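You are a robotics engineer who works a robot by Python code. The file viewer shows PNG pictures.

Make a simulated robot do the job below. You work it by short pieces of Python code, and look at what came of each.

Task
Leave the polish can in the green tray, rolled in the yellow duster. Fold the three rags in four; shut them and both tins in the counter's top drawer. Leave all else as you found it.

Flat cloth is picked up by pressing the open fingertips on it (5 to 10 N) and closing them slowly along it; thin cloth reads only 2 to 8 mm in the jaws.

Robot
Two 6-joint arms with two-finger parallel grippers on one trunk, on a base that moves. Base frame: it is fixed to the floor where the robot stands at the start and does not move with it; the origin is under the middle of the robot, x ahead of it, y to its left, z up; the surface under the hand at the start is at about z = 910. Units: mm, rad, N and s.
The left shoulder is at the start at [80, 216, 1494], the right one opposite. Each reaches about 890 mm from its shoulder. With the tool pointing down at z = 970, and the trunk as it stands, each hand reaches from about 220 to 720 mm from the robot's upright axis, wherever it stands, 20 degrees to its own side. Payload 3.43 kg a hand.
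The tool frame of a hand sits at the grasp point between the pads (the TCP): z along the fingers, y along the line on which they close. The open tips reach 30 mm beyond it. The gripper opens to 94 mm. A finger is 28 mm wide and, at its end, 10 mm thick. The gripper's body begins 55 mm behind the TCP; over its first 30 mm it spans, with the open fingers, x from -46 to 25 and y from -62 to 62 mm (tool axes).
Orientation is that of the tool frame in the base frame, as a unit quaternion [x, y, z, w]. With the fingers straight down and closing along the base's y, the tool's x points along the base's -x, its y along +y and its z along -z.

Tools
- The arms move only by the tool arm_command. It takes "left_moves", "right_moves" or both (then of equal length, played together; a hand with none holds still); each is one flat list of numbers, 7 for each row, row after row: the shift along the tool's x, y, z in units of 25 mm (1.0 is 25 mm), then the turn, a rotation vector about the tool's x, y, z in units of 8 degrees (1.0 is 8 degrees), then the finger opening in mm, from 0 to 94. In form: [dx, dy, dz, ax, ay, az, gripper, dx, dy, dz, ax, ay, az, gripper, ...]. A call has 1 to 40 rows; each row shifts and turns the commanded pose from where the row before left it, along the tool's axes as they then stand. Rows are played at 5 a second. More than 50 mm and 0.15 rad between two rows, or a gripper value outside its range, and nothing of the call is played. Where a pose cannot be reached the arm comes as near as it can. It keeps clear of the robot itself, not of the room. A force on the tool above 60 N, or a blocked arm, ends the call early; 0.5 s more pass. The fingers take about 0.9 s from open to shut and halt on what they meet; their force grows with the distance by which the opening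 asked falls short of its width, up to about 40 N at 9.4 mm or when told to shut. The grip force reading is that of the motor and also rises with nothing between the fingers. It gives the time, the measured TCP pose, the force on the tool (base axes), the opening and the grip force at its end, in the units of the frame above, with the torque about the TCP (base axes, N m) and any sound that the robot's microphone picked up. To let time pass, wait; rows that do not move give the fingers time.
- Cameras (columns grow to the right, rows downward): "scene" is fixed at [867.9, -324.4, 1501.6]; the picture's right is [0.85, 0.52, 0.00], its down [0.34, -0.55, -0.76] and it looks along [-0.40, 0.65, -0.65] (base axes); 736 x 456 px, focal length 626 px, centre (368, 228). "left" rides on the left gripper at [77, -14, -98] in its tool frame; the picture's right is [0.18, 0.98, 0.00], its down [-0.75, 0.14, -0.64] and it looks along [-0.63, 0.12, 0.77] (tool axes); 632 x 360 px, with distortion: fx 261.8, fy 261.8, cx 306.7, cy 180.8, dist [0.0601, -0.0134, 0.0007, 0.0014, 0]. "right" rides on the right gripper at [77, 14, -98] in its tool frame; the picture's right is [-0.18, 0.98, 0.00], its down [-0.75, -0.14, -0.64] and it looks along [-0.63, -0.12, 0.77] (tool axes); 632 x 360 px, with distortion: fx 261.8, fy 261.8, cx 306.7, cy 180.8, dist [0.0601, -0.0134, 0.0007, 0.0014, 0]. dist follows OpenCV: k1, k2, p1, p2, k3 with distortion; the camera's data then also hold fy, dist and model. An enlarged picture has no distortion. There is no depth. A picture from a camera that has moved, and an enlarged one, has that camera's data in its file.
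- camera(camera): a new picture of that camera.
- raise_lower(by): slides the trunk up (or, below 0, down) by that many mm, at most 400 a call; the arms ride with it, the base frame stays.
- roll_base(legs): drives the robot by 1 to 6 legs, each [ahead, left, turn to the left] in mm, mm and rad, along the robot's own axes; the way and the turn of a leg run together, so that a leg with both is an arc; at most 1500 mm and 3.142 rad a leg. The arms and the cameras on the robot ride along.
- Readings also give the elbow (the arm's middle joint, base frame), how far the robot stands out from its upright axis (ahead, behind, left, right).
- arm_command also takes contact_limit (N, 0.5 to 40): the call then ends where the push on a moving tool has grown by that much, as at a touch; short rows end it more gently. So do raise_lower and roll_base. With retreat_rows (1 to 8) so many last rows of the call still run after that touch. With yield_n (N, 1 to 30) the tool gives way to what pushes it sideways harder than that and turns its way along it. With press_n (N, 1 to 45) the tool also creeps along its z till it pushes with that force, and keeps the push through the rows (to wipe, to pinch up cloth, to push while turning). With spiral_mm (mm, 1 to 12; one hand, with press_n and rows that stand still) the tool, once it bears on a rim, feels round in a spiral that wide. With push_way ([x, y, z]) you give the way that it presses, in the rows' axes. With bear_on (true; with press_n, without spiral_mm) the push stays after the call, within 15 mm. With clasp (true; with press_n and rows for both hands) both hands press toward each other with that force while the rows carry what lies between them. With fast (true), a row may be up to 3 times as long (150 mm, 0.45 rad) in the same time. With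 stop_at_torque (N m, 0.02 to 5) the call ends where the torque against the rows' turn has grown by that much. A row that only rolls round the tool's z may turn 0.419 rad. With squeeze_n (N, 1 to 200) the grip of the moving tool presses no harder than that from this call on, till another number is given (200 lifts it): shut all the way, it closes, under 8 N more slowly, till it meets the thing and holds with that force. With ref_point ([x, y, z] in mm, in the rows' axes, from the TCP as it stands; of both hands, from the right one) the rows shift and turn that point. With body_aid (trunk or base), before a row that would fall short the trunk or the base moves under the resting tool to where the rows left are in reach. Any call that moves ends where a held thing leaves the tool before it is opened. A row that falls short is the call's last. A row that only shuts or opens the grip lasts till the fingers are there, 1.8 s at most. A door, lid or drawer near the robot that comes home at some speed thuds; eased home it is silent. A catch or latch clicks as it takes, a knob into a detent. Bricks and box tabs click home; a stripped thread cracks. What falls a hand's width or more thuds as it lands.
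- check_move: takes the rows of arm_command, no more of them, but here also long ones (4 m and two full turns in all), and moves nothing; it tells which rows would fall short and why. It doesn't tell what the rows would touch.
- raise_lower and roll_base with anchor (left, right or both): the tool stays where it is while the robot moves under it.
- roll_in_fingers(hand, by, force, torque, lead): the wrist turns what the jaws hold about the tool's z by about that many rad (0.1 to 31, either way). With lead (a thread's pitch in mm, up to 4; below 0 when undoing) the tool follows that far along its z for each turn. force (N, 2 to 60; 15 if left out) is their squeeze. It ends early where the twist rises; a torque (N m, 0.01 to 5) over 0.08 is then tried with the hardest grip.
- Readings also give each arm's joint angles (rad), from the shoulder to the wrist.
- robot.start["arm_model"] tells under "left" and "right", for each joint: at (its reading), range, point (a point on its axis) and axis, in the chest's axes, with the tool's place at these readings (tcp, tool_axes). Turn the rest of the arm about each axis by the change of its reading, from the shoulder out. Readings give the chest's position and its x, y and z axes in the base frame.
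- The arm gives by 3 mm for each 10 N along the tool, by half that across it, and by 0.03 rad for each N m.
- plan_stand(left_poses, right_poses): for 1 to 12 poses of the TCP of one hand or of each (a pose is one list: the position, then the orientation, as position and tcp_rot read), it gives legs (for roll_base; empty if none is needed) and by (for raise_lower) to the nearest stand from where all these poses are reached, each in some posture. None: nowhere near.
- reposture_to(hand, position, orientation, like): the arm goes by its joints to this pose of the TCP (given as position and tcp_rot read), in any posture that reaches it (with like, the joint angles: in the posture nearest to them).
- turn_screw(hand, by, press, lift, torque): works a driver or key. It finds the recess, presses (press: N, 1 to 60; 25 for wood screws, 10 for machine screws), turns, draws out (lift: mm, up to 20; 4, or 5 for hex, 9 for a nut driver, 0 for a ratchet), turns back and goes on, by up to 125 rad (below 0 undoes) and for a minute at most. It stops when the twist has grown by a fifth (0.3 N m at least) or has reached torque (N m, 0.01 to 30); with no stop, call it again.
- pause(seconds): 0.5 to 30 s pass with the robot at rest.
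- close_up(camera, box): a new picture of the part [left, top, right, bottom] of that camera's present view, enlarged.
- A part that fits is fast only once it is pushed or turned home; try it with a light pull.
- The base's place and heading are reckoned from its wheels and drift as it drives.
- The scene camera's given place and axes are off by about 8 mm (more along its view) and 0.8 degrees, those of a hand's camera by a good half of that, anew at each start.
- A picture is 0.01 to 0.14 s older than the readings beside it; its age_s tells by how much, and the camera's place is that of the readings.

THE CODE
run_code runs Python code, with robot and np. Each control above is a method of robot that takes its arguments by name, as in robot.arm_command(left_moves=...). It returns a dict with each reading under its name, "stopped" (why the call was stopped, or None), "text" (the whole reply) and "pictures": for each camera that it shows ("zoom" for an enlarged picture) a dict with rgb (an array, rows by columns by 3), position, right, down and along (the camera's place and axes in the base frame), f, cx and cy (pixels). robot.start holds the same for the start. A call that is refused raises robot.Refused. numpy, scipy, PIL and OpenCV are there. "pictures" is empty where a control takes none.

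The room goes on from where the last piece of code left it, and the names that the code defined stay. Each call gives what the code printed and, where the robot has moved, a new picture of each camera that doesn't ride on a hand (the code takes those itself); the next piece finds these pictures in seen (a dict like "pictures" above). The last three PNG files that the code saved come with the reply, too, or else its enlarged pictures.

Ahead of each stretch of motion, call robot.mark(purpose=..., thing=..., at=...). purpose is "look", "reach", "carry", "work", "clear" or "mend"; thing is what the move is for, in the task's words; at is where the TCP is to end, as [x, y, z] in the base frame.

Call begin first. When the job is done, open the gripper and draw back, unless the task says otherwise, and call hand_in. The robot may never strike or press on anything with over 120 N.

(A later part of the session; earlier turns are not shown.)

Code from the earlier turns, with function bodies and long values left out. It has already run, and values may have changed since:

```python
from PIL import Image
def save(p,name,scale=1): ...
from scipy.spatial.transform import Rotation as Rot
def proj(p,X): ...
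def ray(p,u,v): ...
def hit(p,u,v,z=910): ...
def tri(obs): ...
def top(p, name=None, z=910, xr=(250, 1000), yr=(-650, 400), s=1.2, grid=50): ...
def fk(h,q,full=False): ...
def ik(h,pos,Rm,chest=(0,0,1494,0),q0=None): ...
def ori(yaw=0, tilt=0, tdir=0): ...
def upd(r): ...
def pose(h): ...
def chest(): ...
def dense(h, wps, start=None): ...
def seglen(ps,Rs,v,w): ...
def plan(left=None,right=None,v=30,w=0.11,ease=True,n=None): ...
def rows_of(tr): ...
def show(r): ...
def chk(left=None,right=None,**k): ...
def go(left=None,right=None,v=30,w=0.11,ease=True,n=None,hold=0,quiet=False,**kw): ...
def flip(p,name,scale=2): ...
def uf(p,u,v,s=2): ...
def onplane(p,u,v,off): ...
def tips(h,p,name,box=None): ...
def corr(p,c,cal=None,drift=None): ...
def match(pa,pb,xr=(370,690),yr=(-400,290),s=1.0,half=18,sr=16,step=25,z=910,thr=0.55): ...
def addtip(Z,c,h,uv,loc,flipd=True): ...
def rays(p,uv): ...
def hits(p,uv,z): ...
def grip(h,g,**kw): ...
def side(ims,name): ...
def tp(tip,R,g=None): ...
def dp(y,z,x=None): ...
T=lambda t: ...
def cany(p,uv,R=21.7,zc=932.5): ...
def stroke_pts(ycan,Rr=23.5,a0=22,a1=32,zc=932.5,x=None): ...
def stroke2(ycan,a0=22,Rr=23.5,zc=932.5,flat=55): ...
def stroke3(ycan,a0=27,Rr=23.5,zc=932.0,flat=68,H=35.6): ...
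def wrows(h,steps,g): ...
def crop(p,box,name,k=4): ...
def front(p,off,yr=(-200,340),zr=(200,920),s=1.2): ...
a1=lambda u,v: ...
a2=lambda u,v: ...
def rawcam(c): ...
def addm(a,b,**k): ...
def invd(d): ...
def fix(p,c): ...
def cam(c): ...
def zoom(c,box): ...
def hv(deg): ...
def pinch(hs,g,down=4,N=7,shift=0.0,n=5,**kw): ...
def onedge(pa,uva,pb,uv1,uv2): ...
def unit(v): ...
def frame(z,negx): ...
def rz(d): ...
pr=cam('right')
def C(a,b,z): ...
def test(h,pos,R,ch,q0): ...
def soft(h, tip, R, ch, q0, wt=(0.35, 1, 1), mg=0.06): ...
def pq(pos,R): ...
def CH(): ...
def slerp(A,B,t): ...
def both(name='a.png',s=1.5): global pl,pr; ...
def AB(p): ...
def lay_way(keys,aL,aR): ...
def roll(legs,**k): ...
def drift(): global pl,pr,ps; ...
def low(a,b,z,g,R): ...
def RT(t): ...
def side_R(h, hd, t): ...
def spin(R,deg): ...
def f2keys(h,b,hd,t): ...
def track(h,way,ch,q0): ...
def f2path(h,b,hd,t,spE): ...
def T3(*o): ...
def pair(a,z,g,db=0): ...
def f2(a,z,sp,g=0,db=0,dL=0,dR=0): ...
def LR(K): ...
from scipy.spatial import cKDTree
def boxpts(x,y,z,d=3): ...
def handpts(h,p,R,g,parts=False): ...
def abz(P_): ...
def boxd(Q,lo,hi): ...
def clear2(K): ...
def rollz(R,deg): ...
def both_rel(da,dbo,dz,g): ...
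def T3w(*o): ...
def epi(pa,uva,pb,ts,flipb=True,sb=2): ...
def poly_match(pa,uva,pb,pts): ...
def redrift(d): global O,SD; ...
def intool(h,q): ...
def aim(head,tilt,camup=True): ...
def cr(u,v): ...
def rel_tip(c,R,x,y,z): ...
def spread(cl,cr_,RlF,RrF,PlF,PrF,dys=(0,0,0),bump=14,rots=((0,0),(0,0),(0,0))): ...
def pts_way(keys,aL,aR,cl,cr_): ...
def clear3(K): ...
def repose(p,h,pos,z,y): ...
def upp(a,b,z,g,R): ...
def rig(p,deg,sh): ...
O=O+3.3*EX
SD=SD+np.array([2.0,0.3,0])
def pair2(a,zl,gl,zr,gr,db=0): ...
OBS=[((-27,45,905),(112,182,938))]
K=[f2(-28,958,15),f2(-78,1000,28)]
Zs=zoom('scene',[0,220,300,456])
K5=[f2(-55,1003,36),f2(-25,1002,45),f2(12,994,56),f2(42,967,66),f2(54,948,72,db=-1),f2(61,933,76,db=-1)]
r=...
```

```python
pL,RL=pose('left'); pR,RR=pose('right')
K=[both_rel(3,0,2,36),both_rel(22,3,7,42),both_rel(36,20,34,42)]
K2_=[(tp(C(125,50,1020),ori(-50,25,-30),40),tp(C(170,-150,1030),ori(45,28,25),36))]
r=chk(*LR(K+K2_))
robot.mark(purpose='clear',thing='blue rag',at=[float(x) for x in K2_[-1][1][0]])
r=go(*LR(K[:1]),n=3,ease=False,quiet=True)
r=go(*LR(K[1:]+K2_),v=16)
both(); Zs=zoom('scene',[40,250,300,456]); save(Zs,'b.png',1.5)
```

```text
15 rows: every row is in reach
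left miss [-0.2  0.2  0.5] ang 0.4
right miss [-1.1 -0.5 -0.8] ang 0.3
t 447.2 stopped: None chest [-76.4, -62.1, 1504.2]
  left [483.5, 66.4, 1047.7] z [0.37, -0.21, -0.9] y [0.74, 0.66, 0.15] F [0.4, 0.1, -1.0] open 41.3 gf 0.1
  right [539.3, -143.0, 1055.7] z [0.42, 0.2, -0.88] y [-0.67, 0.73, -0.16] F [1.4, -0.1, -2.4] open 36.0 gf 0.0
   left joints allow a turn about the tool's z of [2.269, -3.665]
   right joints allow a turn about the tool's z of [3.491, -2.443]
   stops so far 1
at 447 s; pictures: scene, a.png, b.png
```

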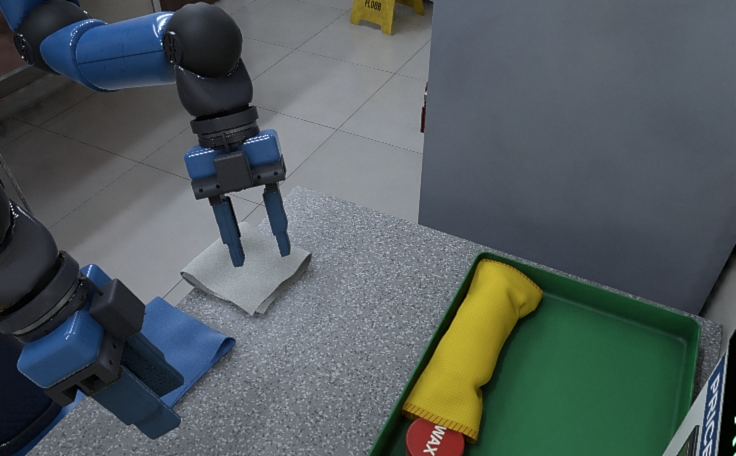

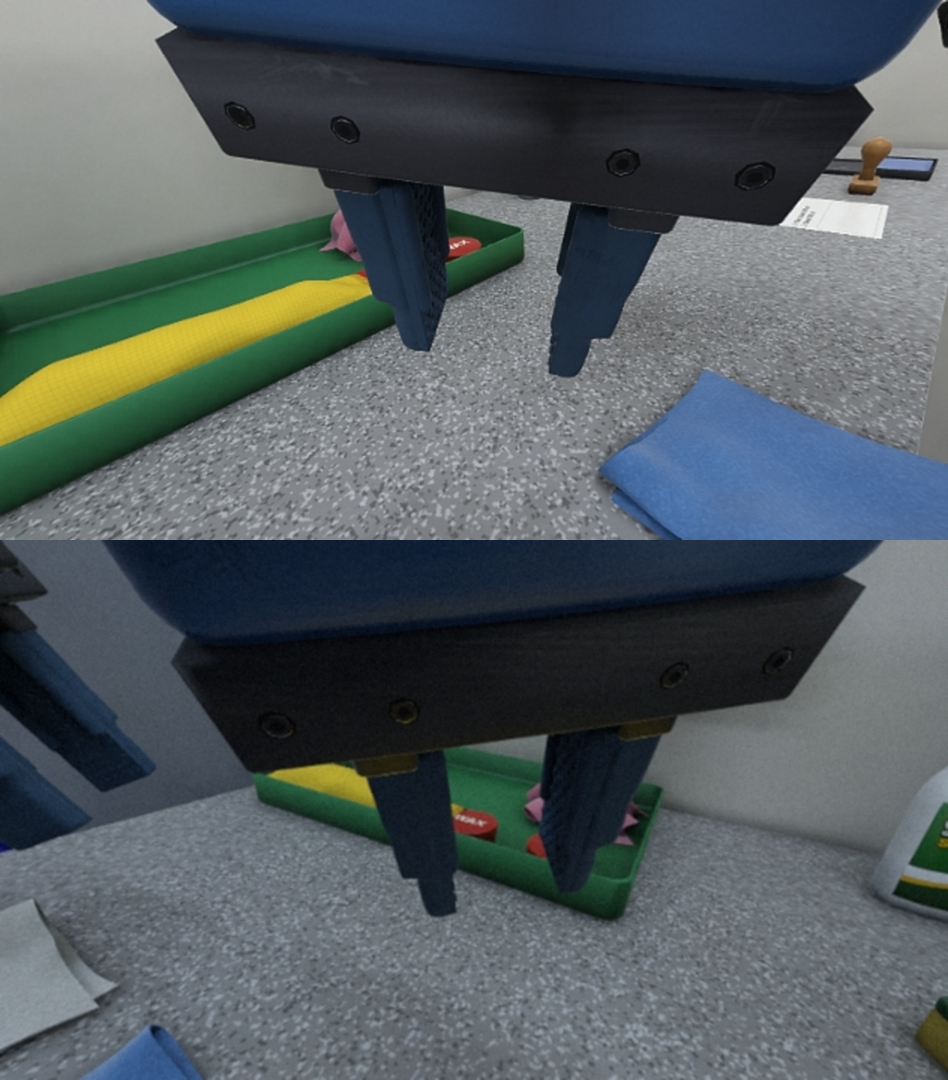

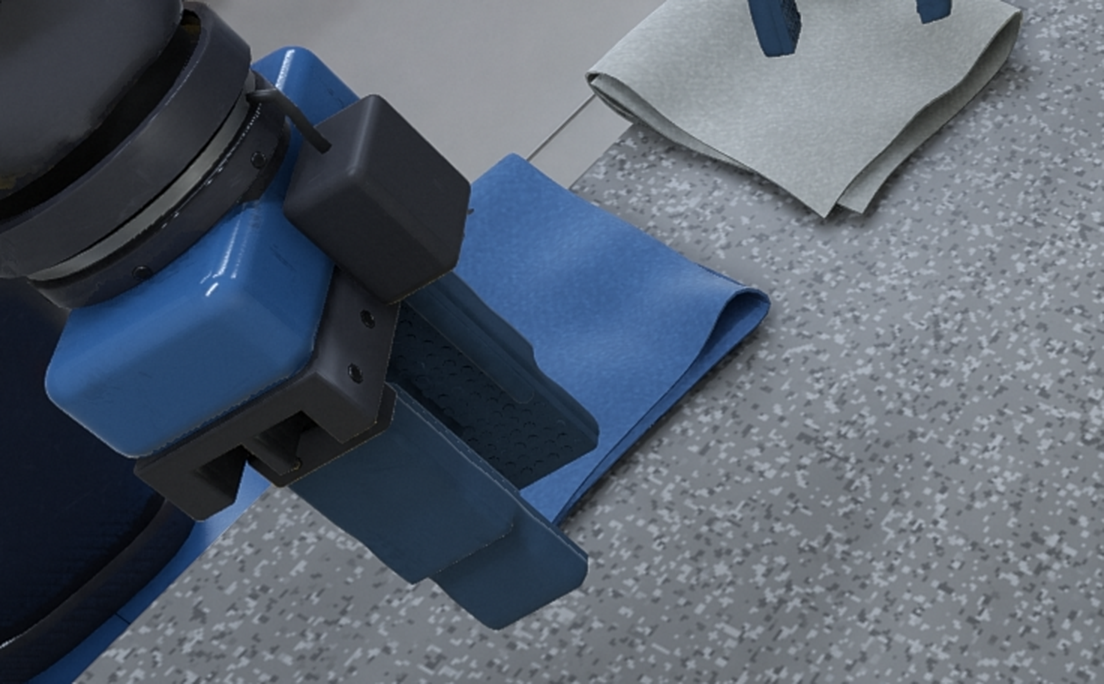

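```python
robot.mark(purpose='reach',thing='pink rag',at=[700,-60,1055])
r=roll([[157,70,0]])
d_=drift(); both(); Zs=zoom('scene',[40,250,300,456]); save(Zs,'b.png',1.3)
```

```text
roll stopped: None
t 450.5 stopped: None chest [80.5, 7.9, 1504.2]
  left [639.7, 137.9, 1047.5] z [0.37, -0.21, -0.9] y [0.74, 0.66, 0.15] F [0.0, 0.3, 0.5] open 41.3 gf 0.1
  right [696.3, -71.3, 1055.5] z [0.42, 0.2, -0.88] y [-0.67, 0.72, -0.16] F [1.4, -2.2, -3.0] open 36.0 gf 0.0
   left_mean force [0.63, 0.08, 0.76]
   right_mean force [1.89, -1.5, -1.7]
   stops so far 1
left 4 [-0.29  2.7   0.  ] [0.58 0.18 0.  ]
right 10 [-1.45  1.85  0.  ] [0.28 0.26 0.  ]
at 450 s; pictures: scene, a.png, b.png
```

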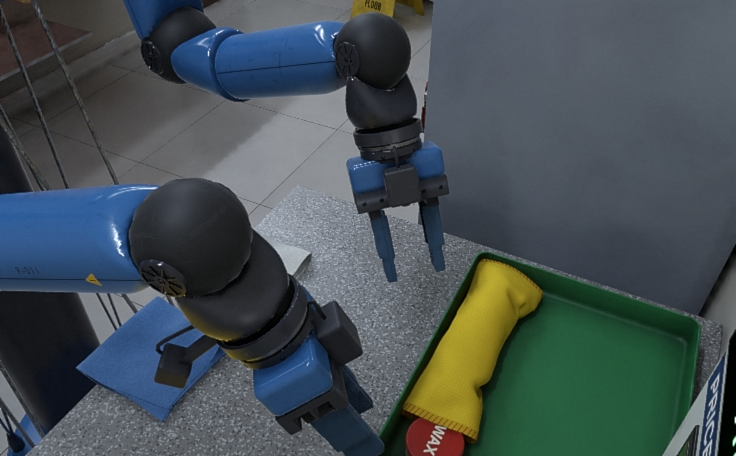

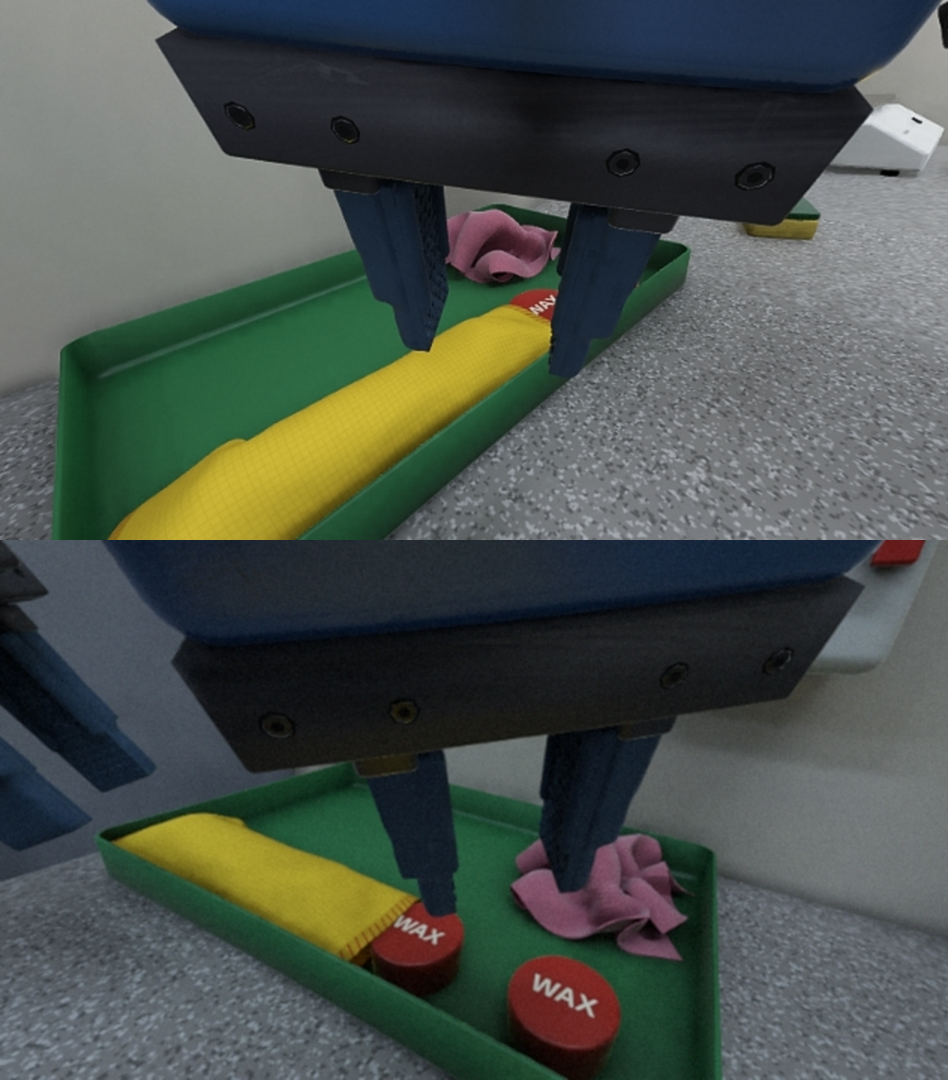

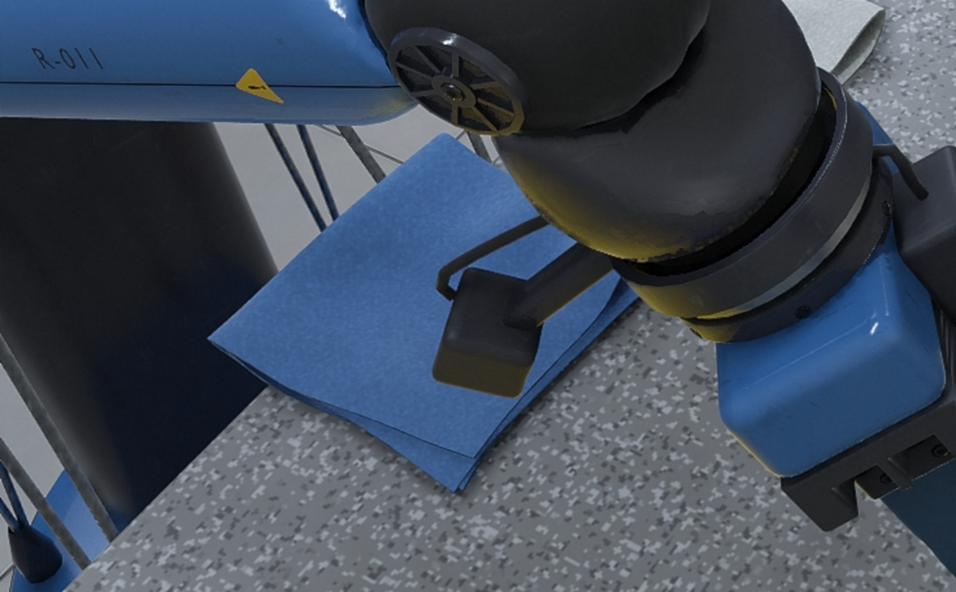

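```python
redrift((-1.0,2.1))
def bright(p,name,g=0.7):
    Image.fromarray((255*(p['rgb'][::-1,::-1]/255.)**g).astype(np.uint8)).resize((p['rgb'].shape[1]*2,p['rgb'].shape[0]*2),Image.LANCZOS).save(name)
Zl=zoom('left',[250,165,345,228]); bright(Zl,'a.png',0.8); Zr=zoom('right',[160,70,300,175]); bright(Zr,'b.png',0.75)
```

```text
SD [-1.95  4.36  1.49] O [372.38   3.61   0.  ]
at 450 s; pictures: a.png, b.png
```

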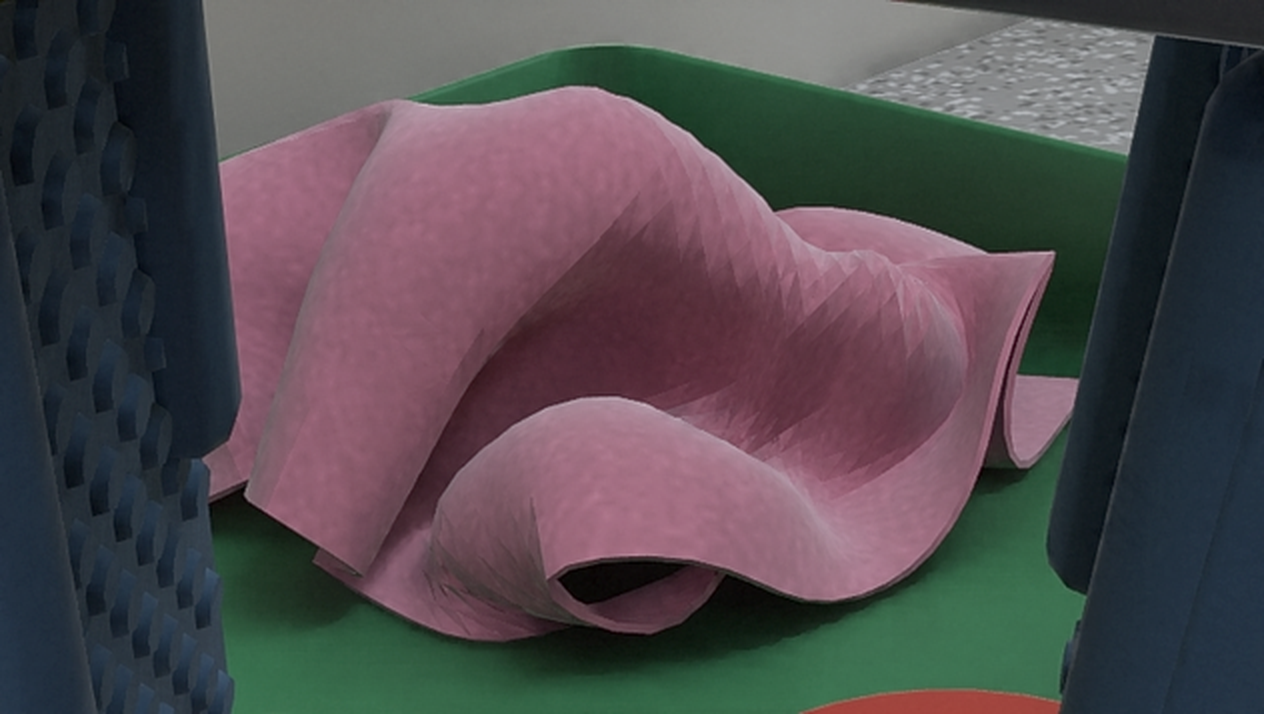

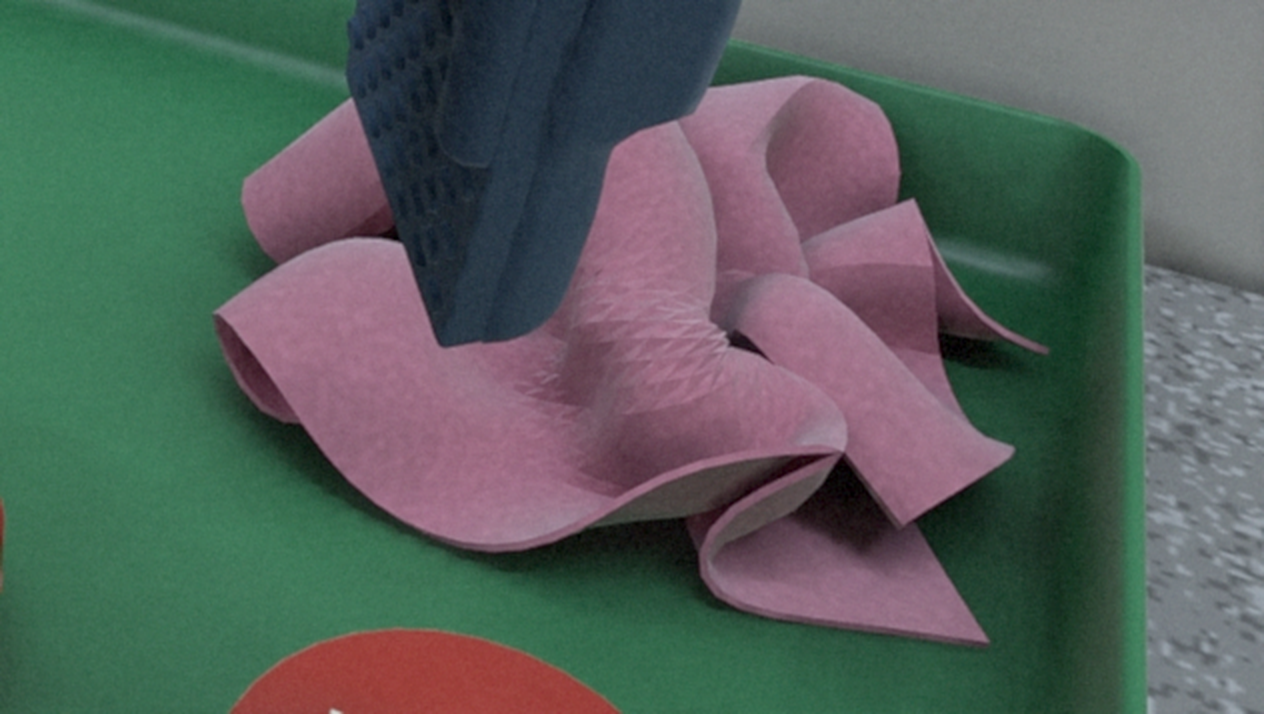

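```python
Zr_p=Zr; Zl_p=Zl
print('fold',T3w(uf(Zl,1053,252),uf(Zr,840,452)))
print('arch',T3w(uf(Zl,548,580),uf(Zr,215,315)))
print('loop bottom',T3w(uf(Zl,1025,466),uf(Zr,712,592)))
for z in (917,922,927): print(z,hit(*uf(Zr,988,643),z).round(1),hit(*uf(Zr,1047,350),z).round(1))
print('F hem', poly_match(Zl,uf(Zl,1074,412)[1:],Zr,[uf(Zr,*uv)[1:] for uv in [(712,592),(760,614),(850,630),(988,643)]]))
print('rim',[hit(*uf(Zr,*uv),949).round(1).tolist() for uv in [(1135,400),(1138,700)]])
print('tin2',hit(*uf(pr,563,995-540,1.5),938).round(1),'tin1',hit(*uf(pr,420,932-540,1.5),938).round(1))
```

```text
fold ([837.7, -108.4, 947.4], [0.3, 0.3])
arch ([833.6, -6.8, 930.4], [0.3, 0.3])
loop bottom ([832.4, -96.7, 918.2], [0.1, 0.1])
917 [ 848.7 -134.   917. ] [ 940.5 -130.6  917. ]
922 [ 842.1 -133.8  922. ] [ 931.5 -130.6  922. ]
927 [ 835.5 -133.7  927. ] [ 922.5 -130.5  927. ]
F hem [[847.9, -124.7, 913.6]]
rim [[876.8, -143.3, 949.0], [807.4, -149.8, 949.0]]
tin2 [753.3 -84.7 938. ] tin1 [744.1   8.3 938. ]
at 450 s; pictures: none, as the robot has not moved
```

```python
import time
print(OBS, SD, O)
both('a.png')
ps=cam('scene'); save(ps,'b.png',2)
```

```text
[((-27, 45, 905), (112, 182, 938))] [-1.95  4.36  1.49] [372.38   3.61   0.  ]
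at 450 s; pictures: a.png, b.png
```

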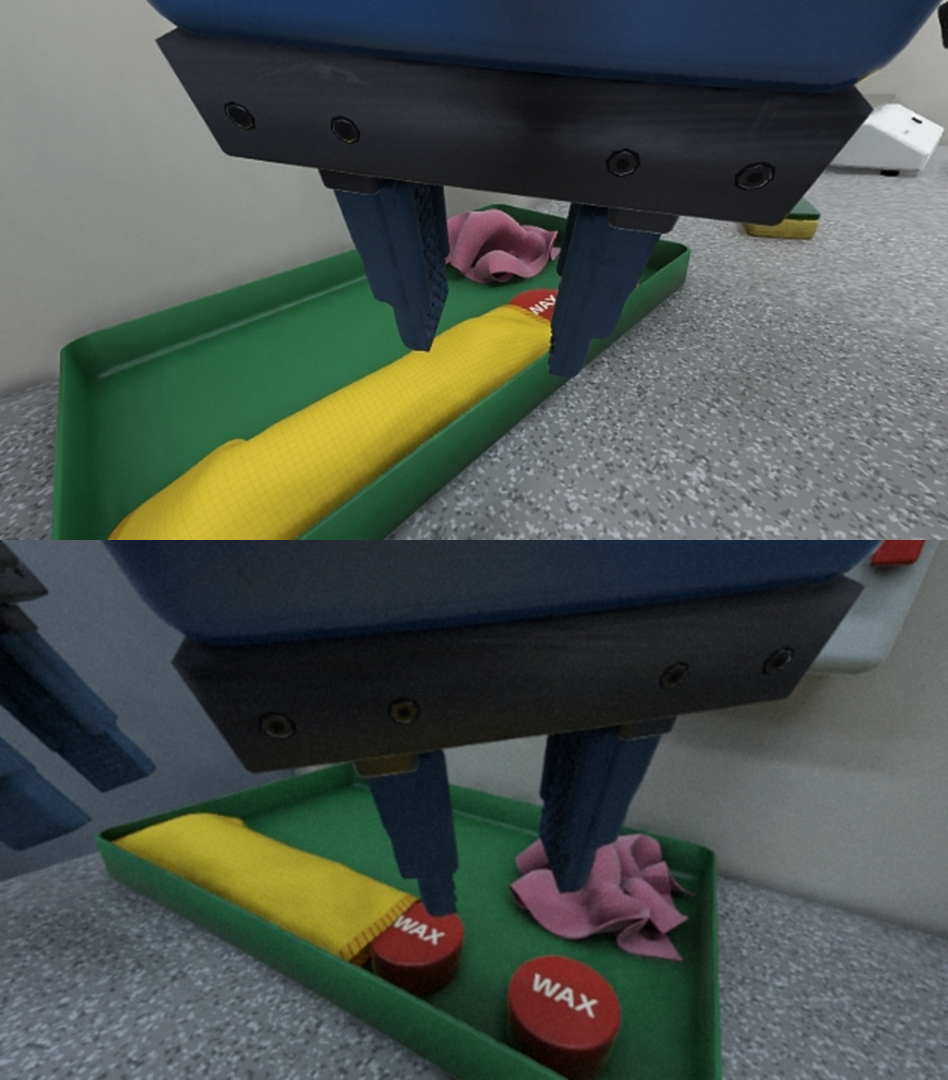

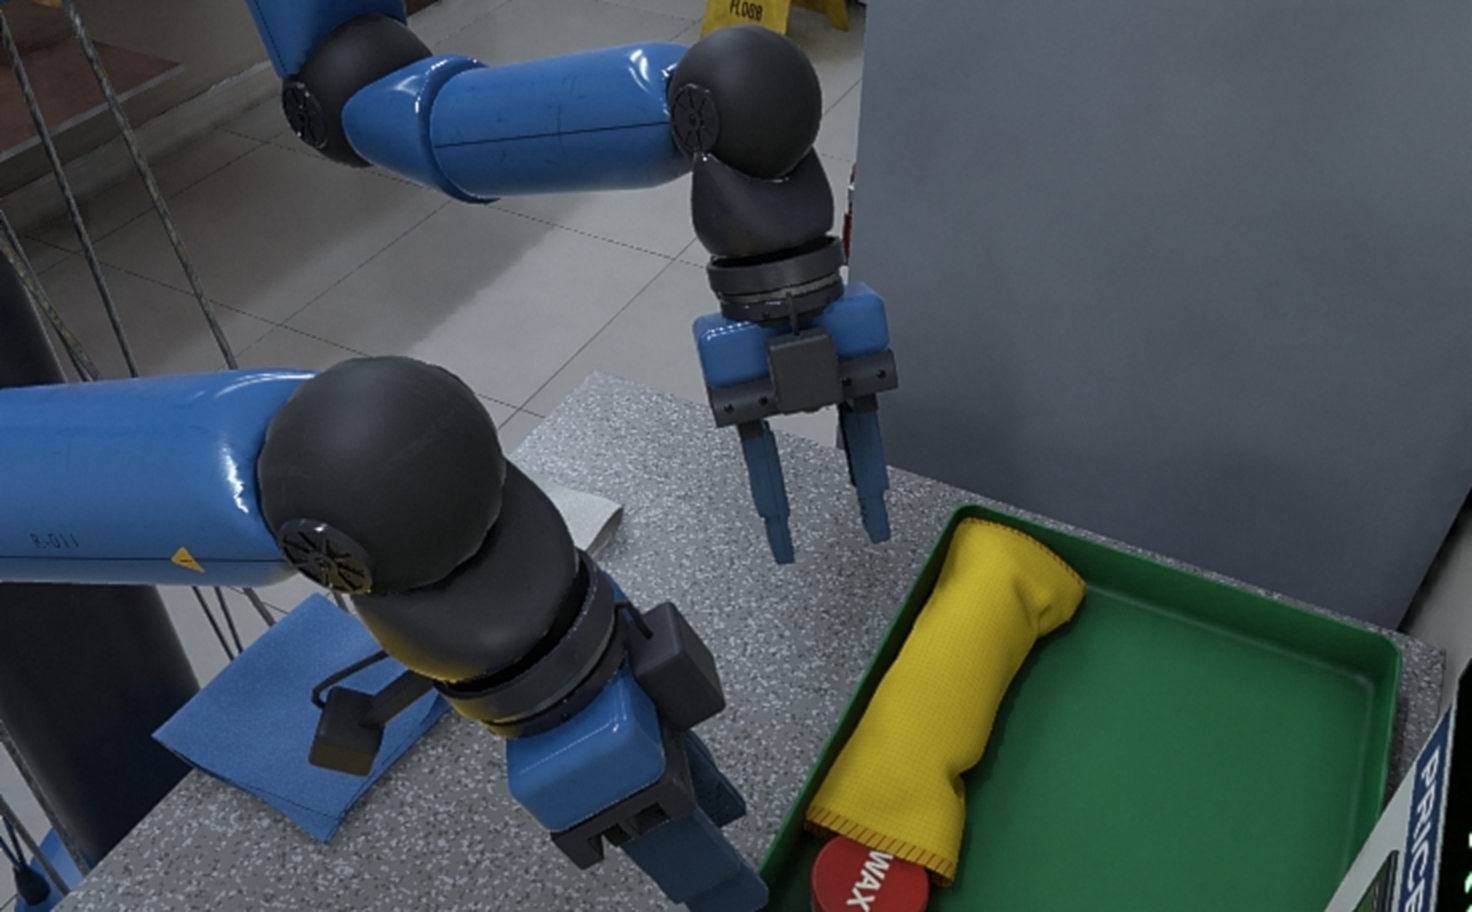

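```python
def zf(c,box,name,s=1.5,g=0.7):
    # box given in the flipped x1.5 picture
    l,t,r,b=box; p=zoom(c,[632-r/s,360-b/s,632-l/s,360-t/s]); bright(p,name,g); return p
Zr=zf('right',(490,280,730,440),'a.png')
Zl=zf('left',(430,195,580,300),'b.png')
print(Zr['rgb'].shape,Zl['rgb'].shape)
```

```text
(357, 632, 3) (357, 632, 3)
at 450 s; pictures: a.png, b.png
```

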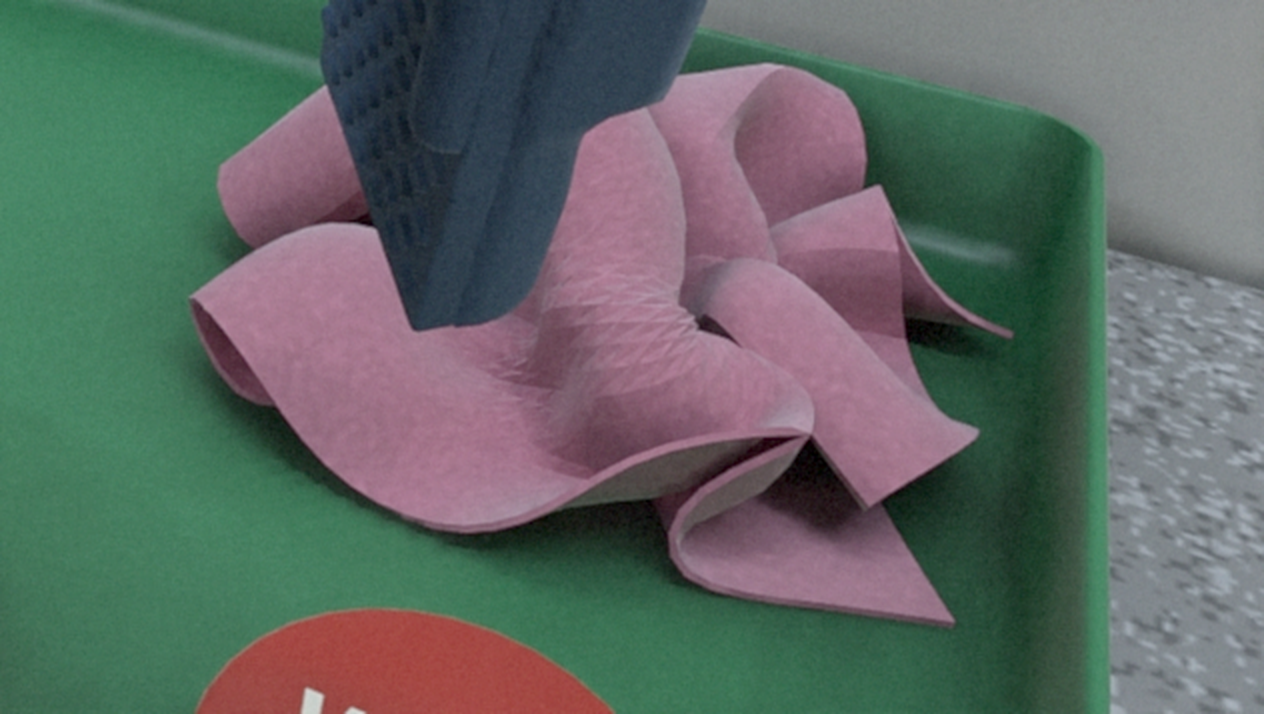

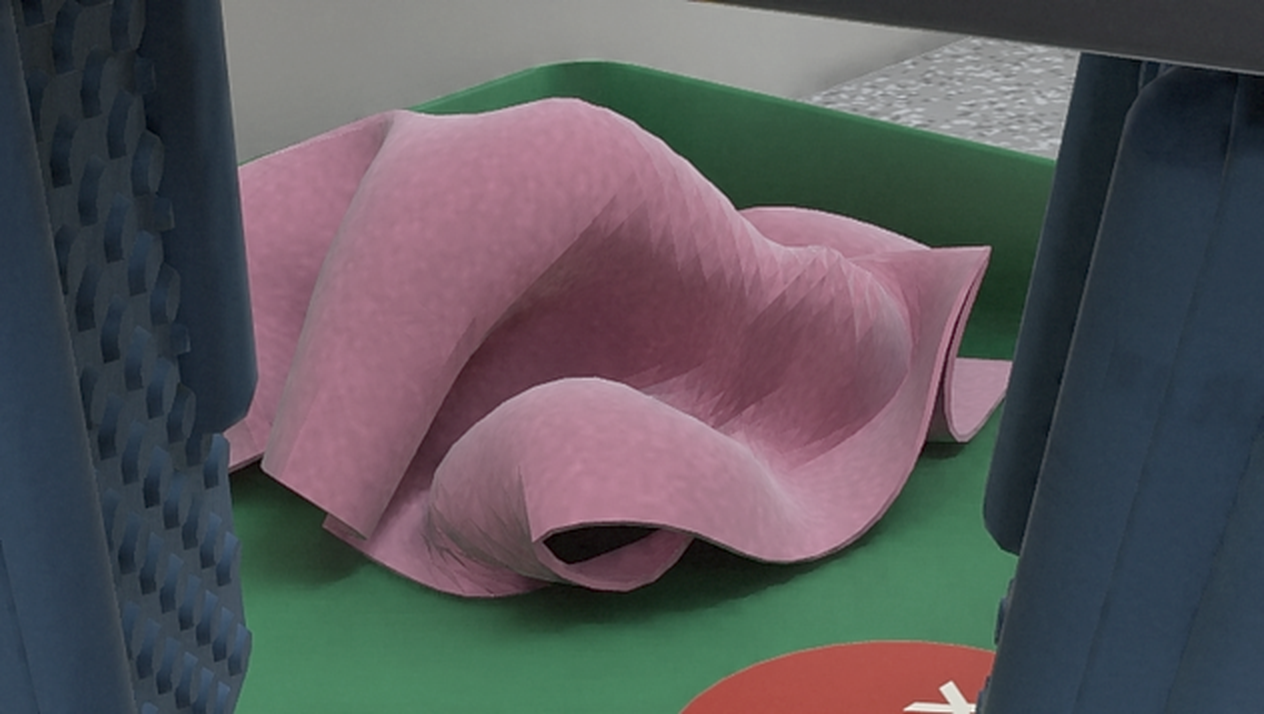

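```python
import linecache
outL=[uf(Zl,*uv)[1:] for uv in [(990,247),(965,290),(940,350),(928,420),(900,490),(850,545),(790,562),(720,545),(640,523),(560,527),(535,543)]]
inL=[uf(Zl,*uv)[1:] for uv in [(990,247),(965,310),(948,370),(948,425),(962,440),(985,420),(1005,385)]]
for uv in [(750,434),(690,441),(620,466),(560,505),(480,527)]: print('outer',uv,poly_match(Zr,uf(Zr,*uv)[1:],Zl,outL))
for uv in [(750,462),(700,490),(675,530),(680,570)]: print('inner',uv,poly_match(Zr,uf(Zr,*uv)[1:],Zl,inL))
for nm,uv in [('ridge',(810,390)),('ridge2',(760,355)),('ridge3',(700,330))]:
    print(nm,[hit(*uf(Zr,*uv),z).round() .tolist() for z in (940,946,952)])
print(hit(*uf(Zl,900,250),947).round(),hit(*uf(Zl,820,250),950).round())
```

```text
outer (750, 434) [[834.7, -101.2, 945.4]]
outer (690, 441) [[831.2, -93.7, 942.7]]
outer (620, 466) [[827.6, -85.3, 936.2], [888.5, -74.2, 891.0]]
outer (560, 505) [[824.3, -78.4, 927.5], [862.7, -70.2, 897.1]]
outer (480, 527) [[822.4, -67.4, 918.7], [837.8, -63.3, 905.8], [838.6, -63.1, 905.1]]
inner (750, 462) [[836.8, -101.9, 939.2], [836.9, -101.9, 939.2]]
inner (700, 490) [[834.8, -96.2, 932.4]]
inner (675, 530) [[833.6, -94.2, 924.4]]
inner (680, 570) [[832.7, -96.4, 918.3], [831.1, -96.7, 919.7]]
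ridge [[860.0, -105.0, 940.0], [851.0, -106.0, 946.0], [842.0, -107.0, 952.0]]
ridge2 [[865.0, -96.0, 940.0], [856.0, -97.0, 946.0], [846.0, -99.0, 952.0]]
ridge3 [[866.0, -86.0, 940.0], [856.0, -88.0, 946.0], [847.0, -89.0, 952.0]]
[849. -99. 947.] [853. -84. 950.]
at 450 s; pictures: none, as the robot has not moved
```

```python
def traypts():
    # rim of the tray, tins (base frame)
    P_=[np.array([x,-146+ (x-850)*0.0,949]) for x in range(690,965,5)]+[np.array([700,y,949]) for y in range(-146,280,5)]
    for c in ((744,8),(753,-85)):
        P_+=[np.array([c[0]+28*np.cos(t),c[1]+28*np.sin(t),938]) for t in np.linspace(0,6.28,24)]
    return np.array(P_)
print([hit(*uf(pr,u,v-540,1.5),949).round().tolist() for u,v in ((717,860),(719,950),(721,1075),(575,1078),(330,960))])
TP=traypts()
for o in [(25,33,55),(25,36,48),(25,38,42),(25,42,38)]:
    R=ori(*o); p=tp((841,-96,931),R,34)
    D=handpts('right',p[0],R,34,True)
    w=p[0]-205*R[:,2]
    print(o,'y',R[:,1].round(2),'reach',[round(np.linalg.norm(w-np.array([160.5,-208,z]))) for z in (1504,1444,1424)],{k:round(cKDTree(TP).query(v)[0].min()) for k,v in D.items()},'zmin',{k:round(v[:,2].min()) for k,v in D.items() if k in('f+','f-','cam')})
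    for q in [(837.7,-108.4,947.4),(831.2,-93.7,942.7),(827.6,-85.3,936.2),(824.3,-78.4,927.5),(834.8,-96.2,932.4),(833.6,-94.2,924.4),(851,-106,946),(856,-97,946)]: print('   ',(R.T@(np.array(q)-p[0])).round(),end='')
    print()
```

```text
[[954.0, -138.0, 949.0], [830.0, -149.0, 949.0], [746.0, -156.0, 949.0], [709.0, -107.0, 949.0], [691.0, 23.0, 949.0]]
(25, 33, 55) y [-0.47  0.84  0.27] reach [714, 684, 675] {'f+': 30, 'f-': 2, 'body': 38, 'cam': 41, 'wrist': 136} zmin {'f+': 929, 'f-': 917, 'cam': 978}
    [-1. -4. 10.]    [ 2. 10. 18.]    [ 5. 17. 26.]    [10. 22. 36.]    [ 5.  3. 27.]    [ 9.  3. 34.]    [-12.  -9.  16.]    [-19.  -4.  22.]
(25, 36, 48) y [-0.47  0.85  0.23] reach [702, 671, 662] {'f+': 27, 'f-': 1, 'body': 35, 'cam': 28, 'wrist': 129} zmin {'f+': 927, 'f-': 917, 'cam': 968}
    [-3. -5. 10.]    [ 1.  9. 18.]    [ 5. 17. 25.]    [10. 22. 34.]    [ 4.  3. 26.]    [ 9.  4. 33.]    [-13. -10.  17.]    [-20.  -4.  23.]
(25, 38, 42) y [-0.47  0.86  0.18] reach [692, 660, 651] {'f+': 24, 'f-': 2, 'body': 32, 'cam': 19, 'wrist': 122} zmin {'f+': 926, 'f-': 918, 'cam': 961}
    [-4. -6. 10.]    [-0.  9. 17.]    [ 4. 16. 24.]    [10. 22. 32.]    [ 4.  3. 26.]    [ 9.  4. 33.]    [-14. -11.  19.]    [-20.  -5.  25.]
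(25, 42, 38) y [-0.47  0.87  0.15] reach [685, 652, 641] {'f+': 21, 'f-': 1, 'body': 27, 'cam': 6, 'wrist': 112} zmin {'f+': 924, 'f-': 918, 'cam': 949}
    [-5. -7. 11.]    [-1.  8. 17.]    [ 3. 16. 23.]    [ 9. 23. 31.]    [ 4.  3. 26.]    [ 9.  4. 32.]    [-14. -11.  20.]    [-20.  -6.  26.]
at 450 s; pictures: none, as the robot has not moved
```

```python
TP=np.array([[x,-149+(x-830)*0.088,949] for x in range(700,960,3)]+[[700,y,949] for y in range(-156,280,5)]+[[c[0]+28*np.cos(t),c[1]+28*np.sin(t),938] for t in np.linspace(0,6.28,24) for c in ((744,8),(753,-85))])
Rp=ori(25,33,38); tipP=np.array([840,-95.5,933]); g=28
p=tp(tipP,Rp,g); D=handpts('right',p[0],Rp,g,True); w=p[0]-205*Rp[:,2]
print('reach',[round(np.linalg.norm(w-np.array([160.5,-208,z]))) for z in (1504,1444,1424)],{k:round(cKDTree(TP).query(v)[0].min()) for k,v in D.items()},'zmin',{k:round(v[:,2].min()) for k,v in D.items() if k in('f+','f-','cam')})
for q in [(837.7,-108.4,947.4),(831.2,-93.7,942.7),(827.6,-85.3,936.2),(824.3,-78.4,927.5),(834.8,-96.2,932.4),(833.6,-94.2,924.4),(851,-106,946),(856,-97,946)]: print('   ',(Rp.T@(np.array(q)-p[0])).round(),end='')
print()
robot.mark(purpose='reach',thing='pink rag',at=[float(x) for x in p[0]])
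r=upd(robot.raise_lower(by=-70)); show(r)
W=[tp(tipP-75*Rp[:,2]+[-8,0,0],slerp(pose('right')[1],Rp,0.8),g),tp(tipP-38*Rp[:,2],Rp,g)]
r=chk(right=W+[p])
if 'every row' in r['text']:
    r=go(right=W,v=18)
    Zr=zoom('right',[220,20,400,190]); bright(Zr,'a.png')
    pl=cam('left'); flip(pl,'b.png')
```

```text
reach [690, 659, 650] {'f+': 27, 'f-': 9, 'body': 39, 'cam': 28, 'wrist': 130} zmin {'f+': 927, 'f-': 923, 'cam': 975}
    [-2. -9. 13.]    [ 1.  7. 19.]    [ 5. 15. 25.]    [10. 22. 34.]    [ 5.  2. 28.]    [ 9.  3. 35.]    [-12. -13.  20.]    [-19.  -7.  25.]
t 451.9 stopped: None chest [80.3, 7.7, 1433.9]
  left [639.7, 137.9, 978.2] z [0.37, -0.21, -0.9] y [0.74, 0.66, 0.15] F [0.7, 0.8, -0.2] open 41.3 gf 0.1
  right [696.3, -71.9, 986.3] z [0.42, 0.2, -0.88] y [-0.67, 0.72, -0.16] F [1.2, -2.6, 0.6] open 36.0 gf 0.0
   stops so far 1
8 rows: every row is in reach
right miss [ 0.4  0.9 -0.4] ang 0.3
t 454.5 stopped: None chest [80.1, 7.6, 1433.9]
  left [639.5, 137.8, 977.8] z [0.37, -0.21, -0.9] y [0.74, 0.66, 0.15] F [0.7, 0.8, -0.3] open 41.3 gf 0.0
  right [811.2, -117.4, 989.6] z [0.43, 0.34, -0.84] y [-0.46, 0.88, 0.12] F [-2.2, -2.3, -0.8] open 28.2 gf 0.0
   right joints allow a turn about the tool's z of [3.316, -2.443]
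   stops so far 1
at 455 s; pictures: scene, a.png, b.png
```

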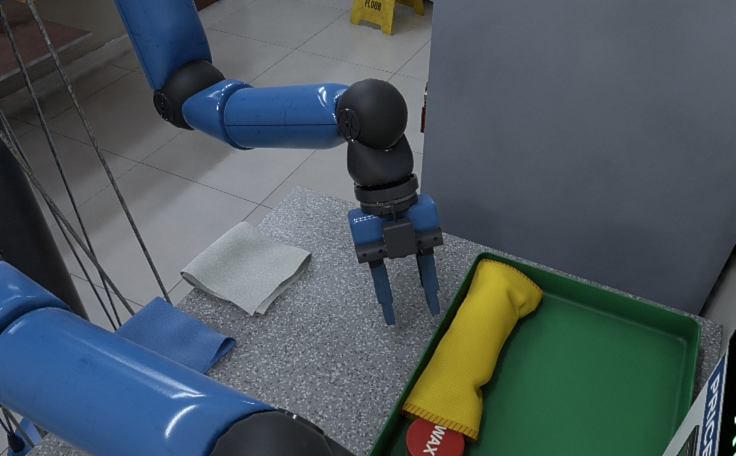

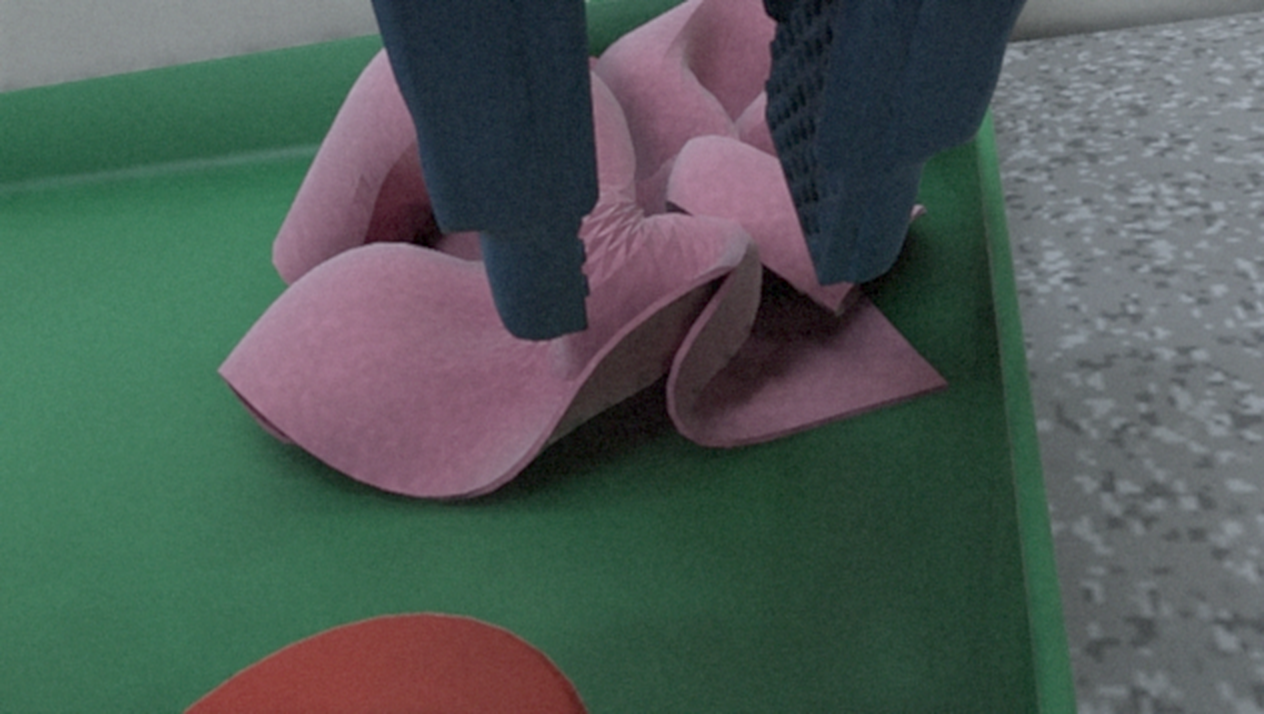

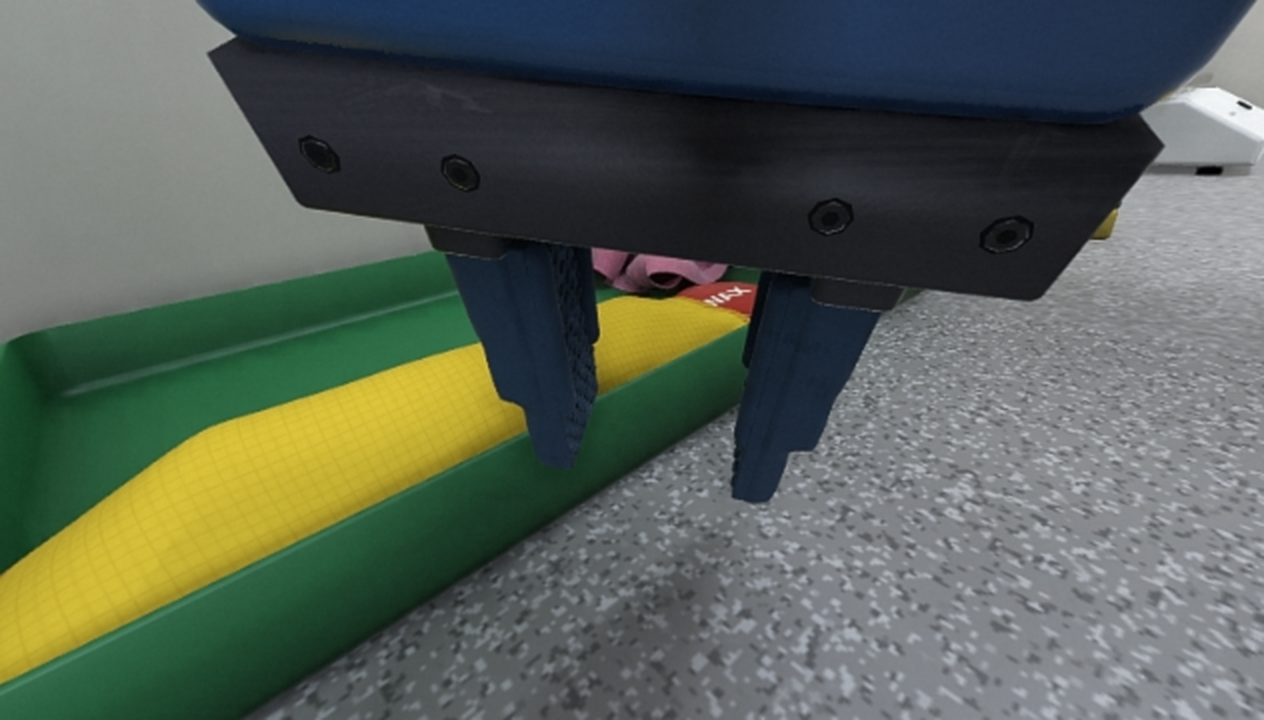

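```python
print('F',[hit(*uf(Zr,946,387),z).round(1).tolist() for z in (917,922,927)])
print('crest',[hit(*uf(Zr,738,266),z).round(1).tolist() for z in (944,947.4,950)])
print('tongue',[hit(*uf(Zr,840,315),z).round(1).tolist() for z in (925,932,940)])
r=go(right=[tp(tipP-15*Rp[:,2]-1.5*Rp[:,1],Rp,28),tp(tipP+1*Rp[:,2],Rp,28)],v=9,contact_limit=8)
Zr=zoom('right',[220,20,400,190]); bright(Zr,'a.png')
```

```text
F [[848.2, -133.8, 917.0], [842.0, -134.9, 922.0], [835.9, -136.0, 927.0]]
crest [[842.9, -106.3, 944.0], [837.7, -108.2, 947.4], [833.7, -109.7, 950.0]]
tongue [[856.4, -117.0, 925.0], [846.6, -119.7, 932.0], [835.5, -122.7, 940.0]]
right miss [-0.6 -0.2 -0.4] ang 0.2
t 456.5 stopped: None chest [80.1, 7.7, 1433.9]
  left [639.5, 137.8, 977.8] z [0.37, -0.21, -0.9] y [0.74, 0.66, 0.15] F [0.7, 0.8, -0.3] open 41.3 gf 0.0
  right [827.0, -105.4, 956.9] z [0.43, 0.33, -0.84] y [-0.45, 0.89, 0.12] F [0.0, -2.6, -0.4] open 28.2 gf 0.1
   right joints allow a turn about the tool's z of [3.491, -2.443]
   stops so far 1
at 457 s; pictures: scene, a.png
```

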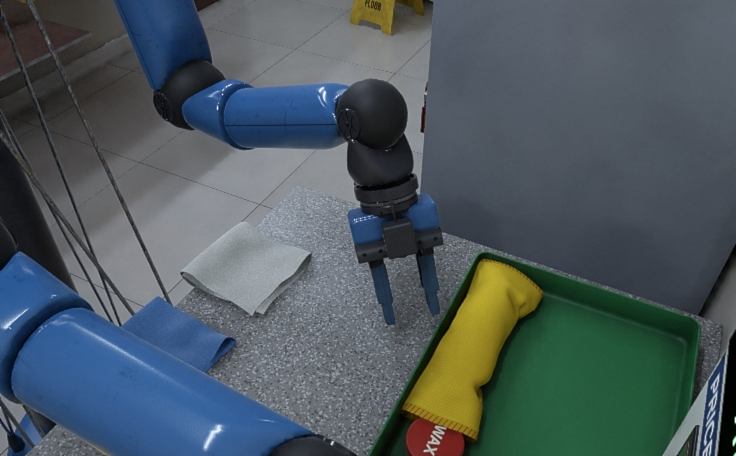

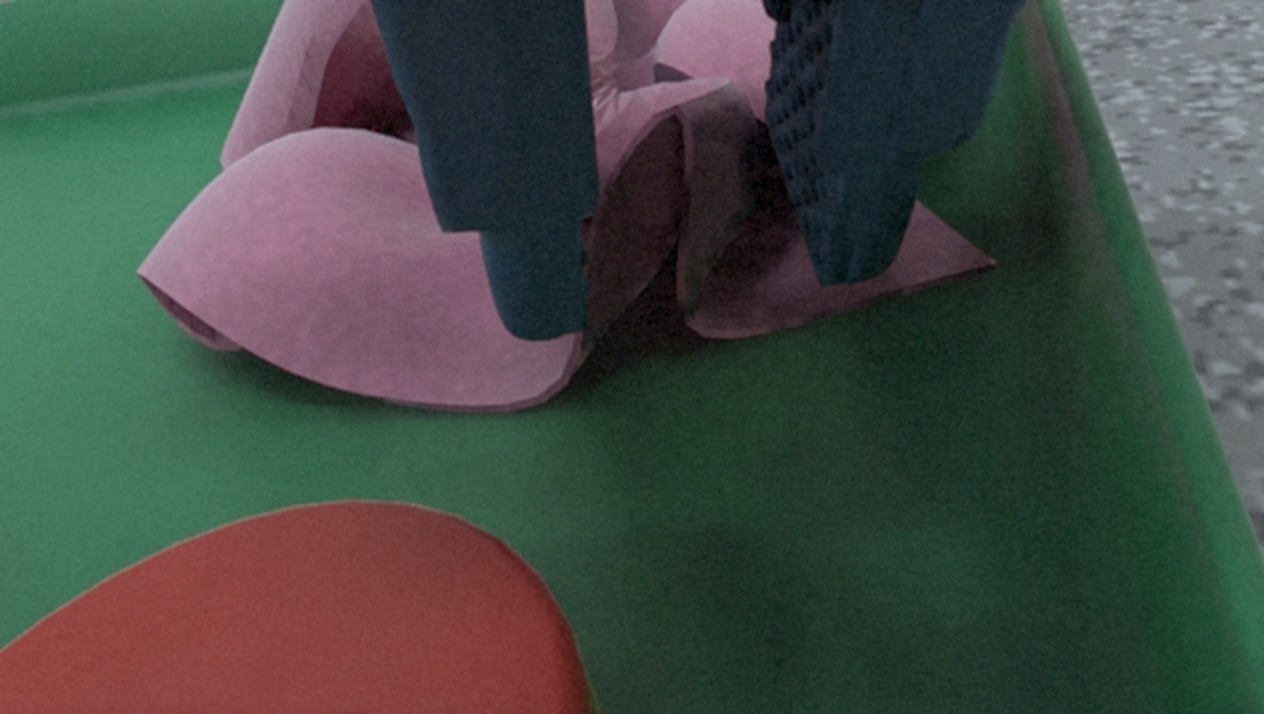

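```python
r=grip('right',0); r=upd(robot.pause(seconds=0.5)); show(r)
Zr=zoom('right',[220,20,400,190]); bright(Zr,'a.png')
Rw=[tp((836,-92,990),Rp,0),tp((822,-84,1110),ori(20,36,25),0),tp((790,-80,1215),ori(10,42,12),0),tp((720,-85,1262),ori(0,42,8),0),tp((650,-95,1268),ori(-10,38,10),0)]
pL,RL=pose('left'); Ra=aim(-42,72,False)
print(np.degrees(Rot.from_matrix(Ra@RL.T).magnitude()))
Lw=[tp((645,135,975),RL,41),tp((610,120,1020),slerp(RL,Ra,0.25),41),tp((575,80,1065),slerp(RL,Ra,0.55),41),tp((545,40,1090),slerp(RL,Ra,0.8),41),tp((530,20,1100),Ra,41)]
r=chk(Lw,Rw); clear3(list(zip(Lw,Rw)))
```

```text
t 457.8 stopped: None chest [79.8, 7.7, 1433.9]
  left [639.2, 137.8, 977.9] z [0.37, -0.21, -0.9] y [0.74, 0.66, 0.15] F [0.6, 0.8, -0.2] open 41.3 gf 0.0
  right [826.9, -105.3, 957.3] z [0.43, 0.33, -0.84] y [-0.45, 0.89, 0.12] F [0.0, -1.6, -0.6] open 2.4 gf 39.6
   left_mean force [0.62, 0.81, -0.25]
   right_mean force [0.36, -2.22, -0.72]
   right joints allow a turn about the tool's z of [3.491, -2.443]
   stops so far 1
t 458.4 stopped: None chest [79.9, 7.7, 1433.9]
  left [639.3, 137.8, 977.9] z [0.37, -0.21, -0.9] y [0.74, 0.66, 0.15] F [0.6, 0.8, -0.2] open 41.3 gf 0.0
  right [826.9, -105.4, 957.2] z [0.43, 0.33, -0.84] y [-0.45, 0.89, 0.12] F [0.0, -1.6, -0.5] open 2.4 gf 40.2
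   left_mean force [0.6, 0.8, -0.26]
   right_mean force [0.01, -1.66, -0.45]
   stops so far 1
48.71075311812551
17 rows: right hand would fall short: row 15, 16, 17 (row 15: joint 5 at its end (1 is at the shoulder); short by 20.0 mm and 0.052 rad; no clear posture reaches the last pose from here; it does with the base -100.0 mm ahead and 0.0 to the left; it does with the tool turned by [0.122, -0.227, 0.07] rad about the base axes; with body_aid the robot looks for a place from which the rows are in reach)
hands 222 slab 54.9 obs [107]
hands 233 slab 98.2 obs [112]
hands 205 slab 141.9 obs [118]
hands 179 slab 140.1 obs [112]
hands 173 slab 126.6 obs [99]
at 458 s; pictures: scene, a.png
```

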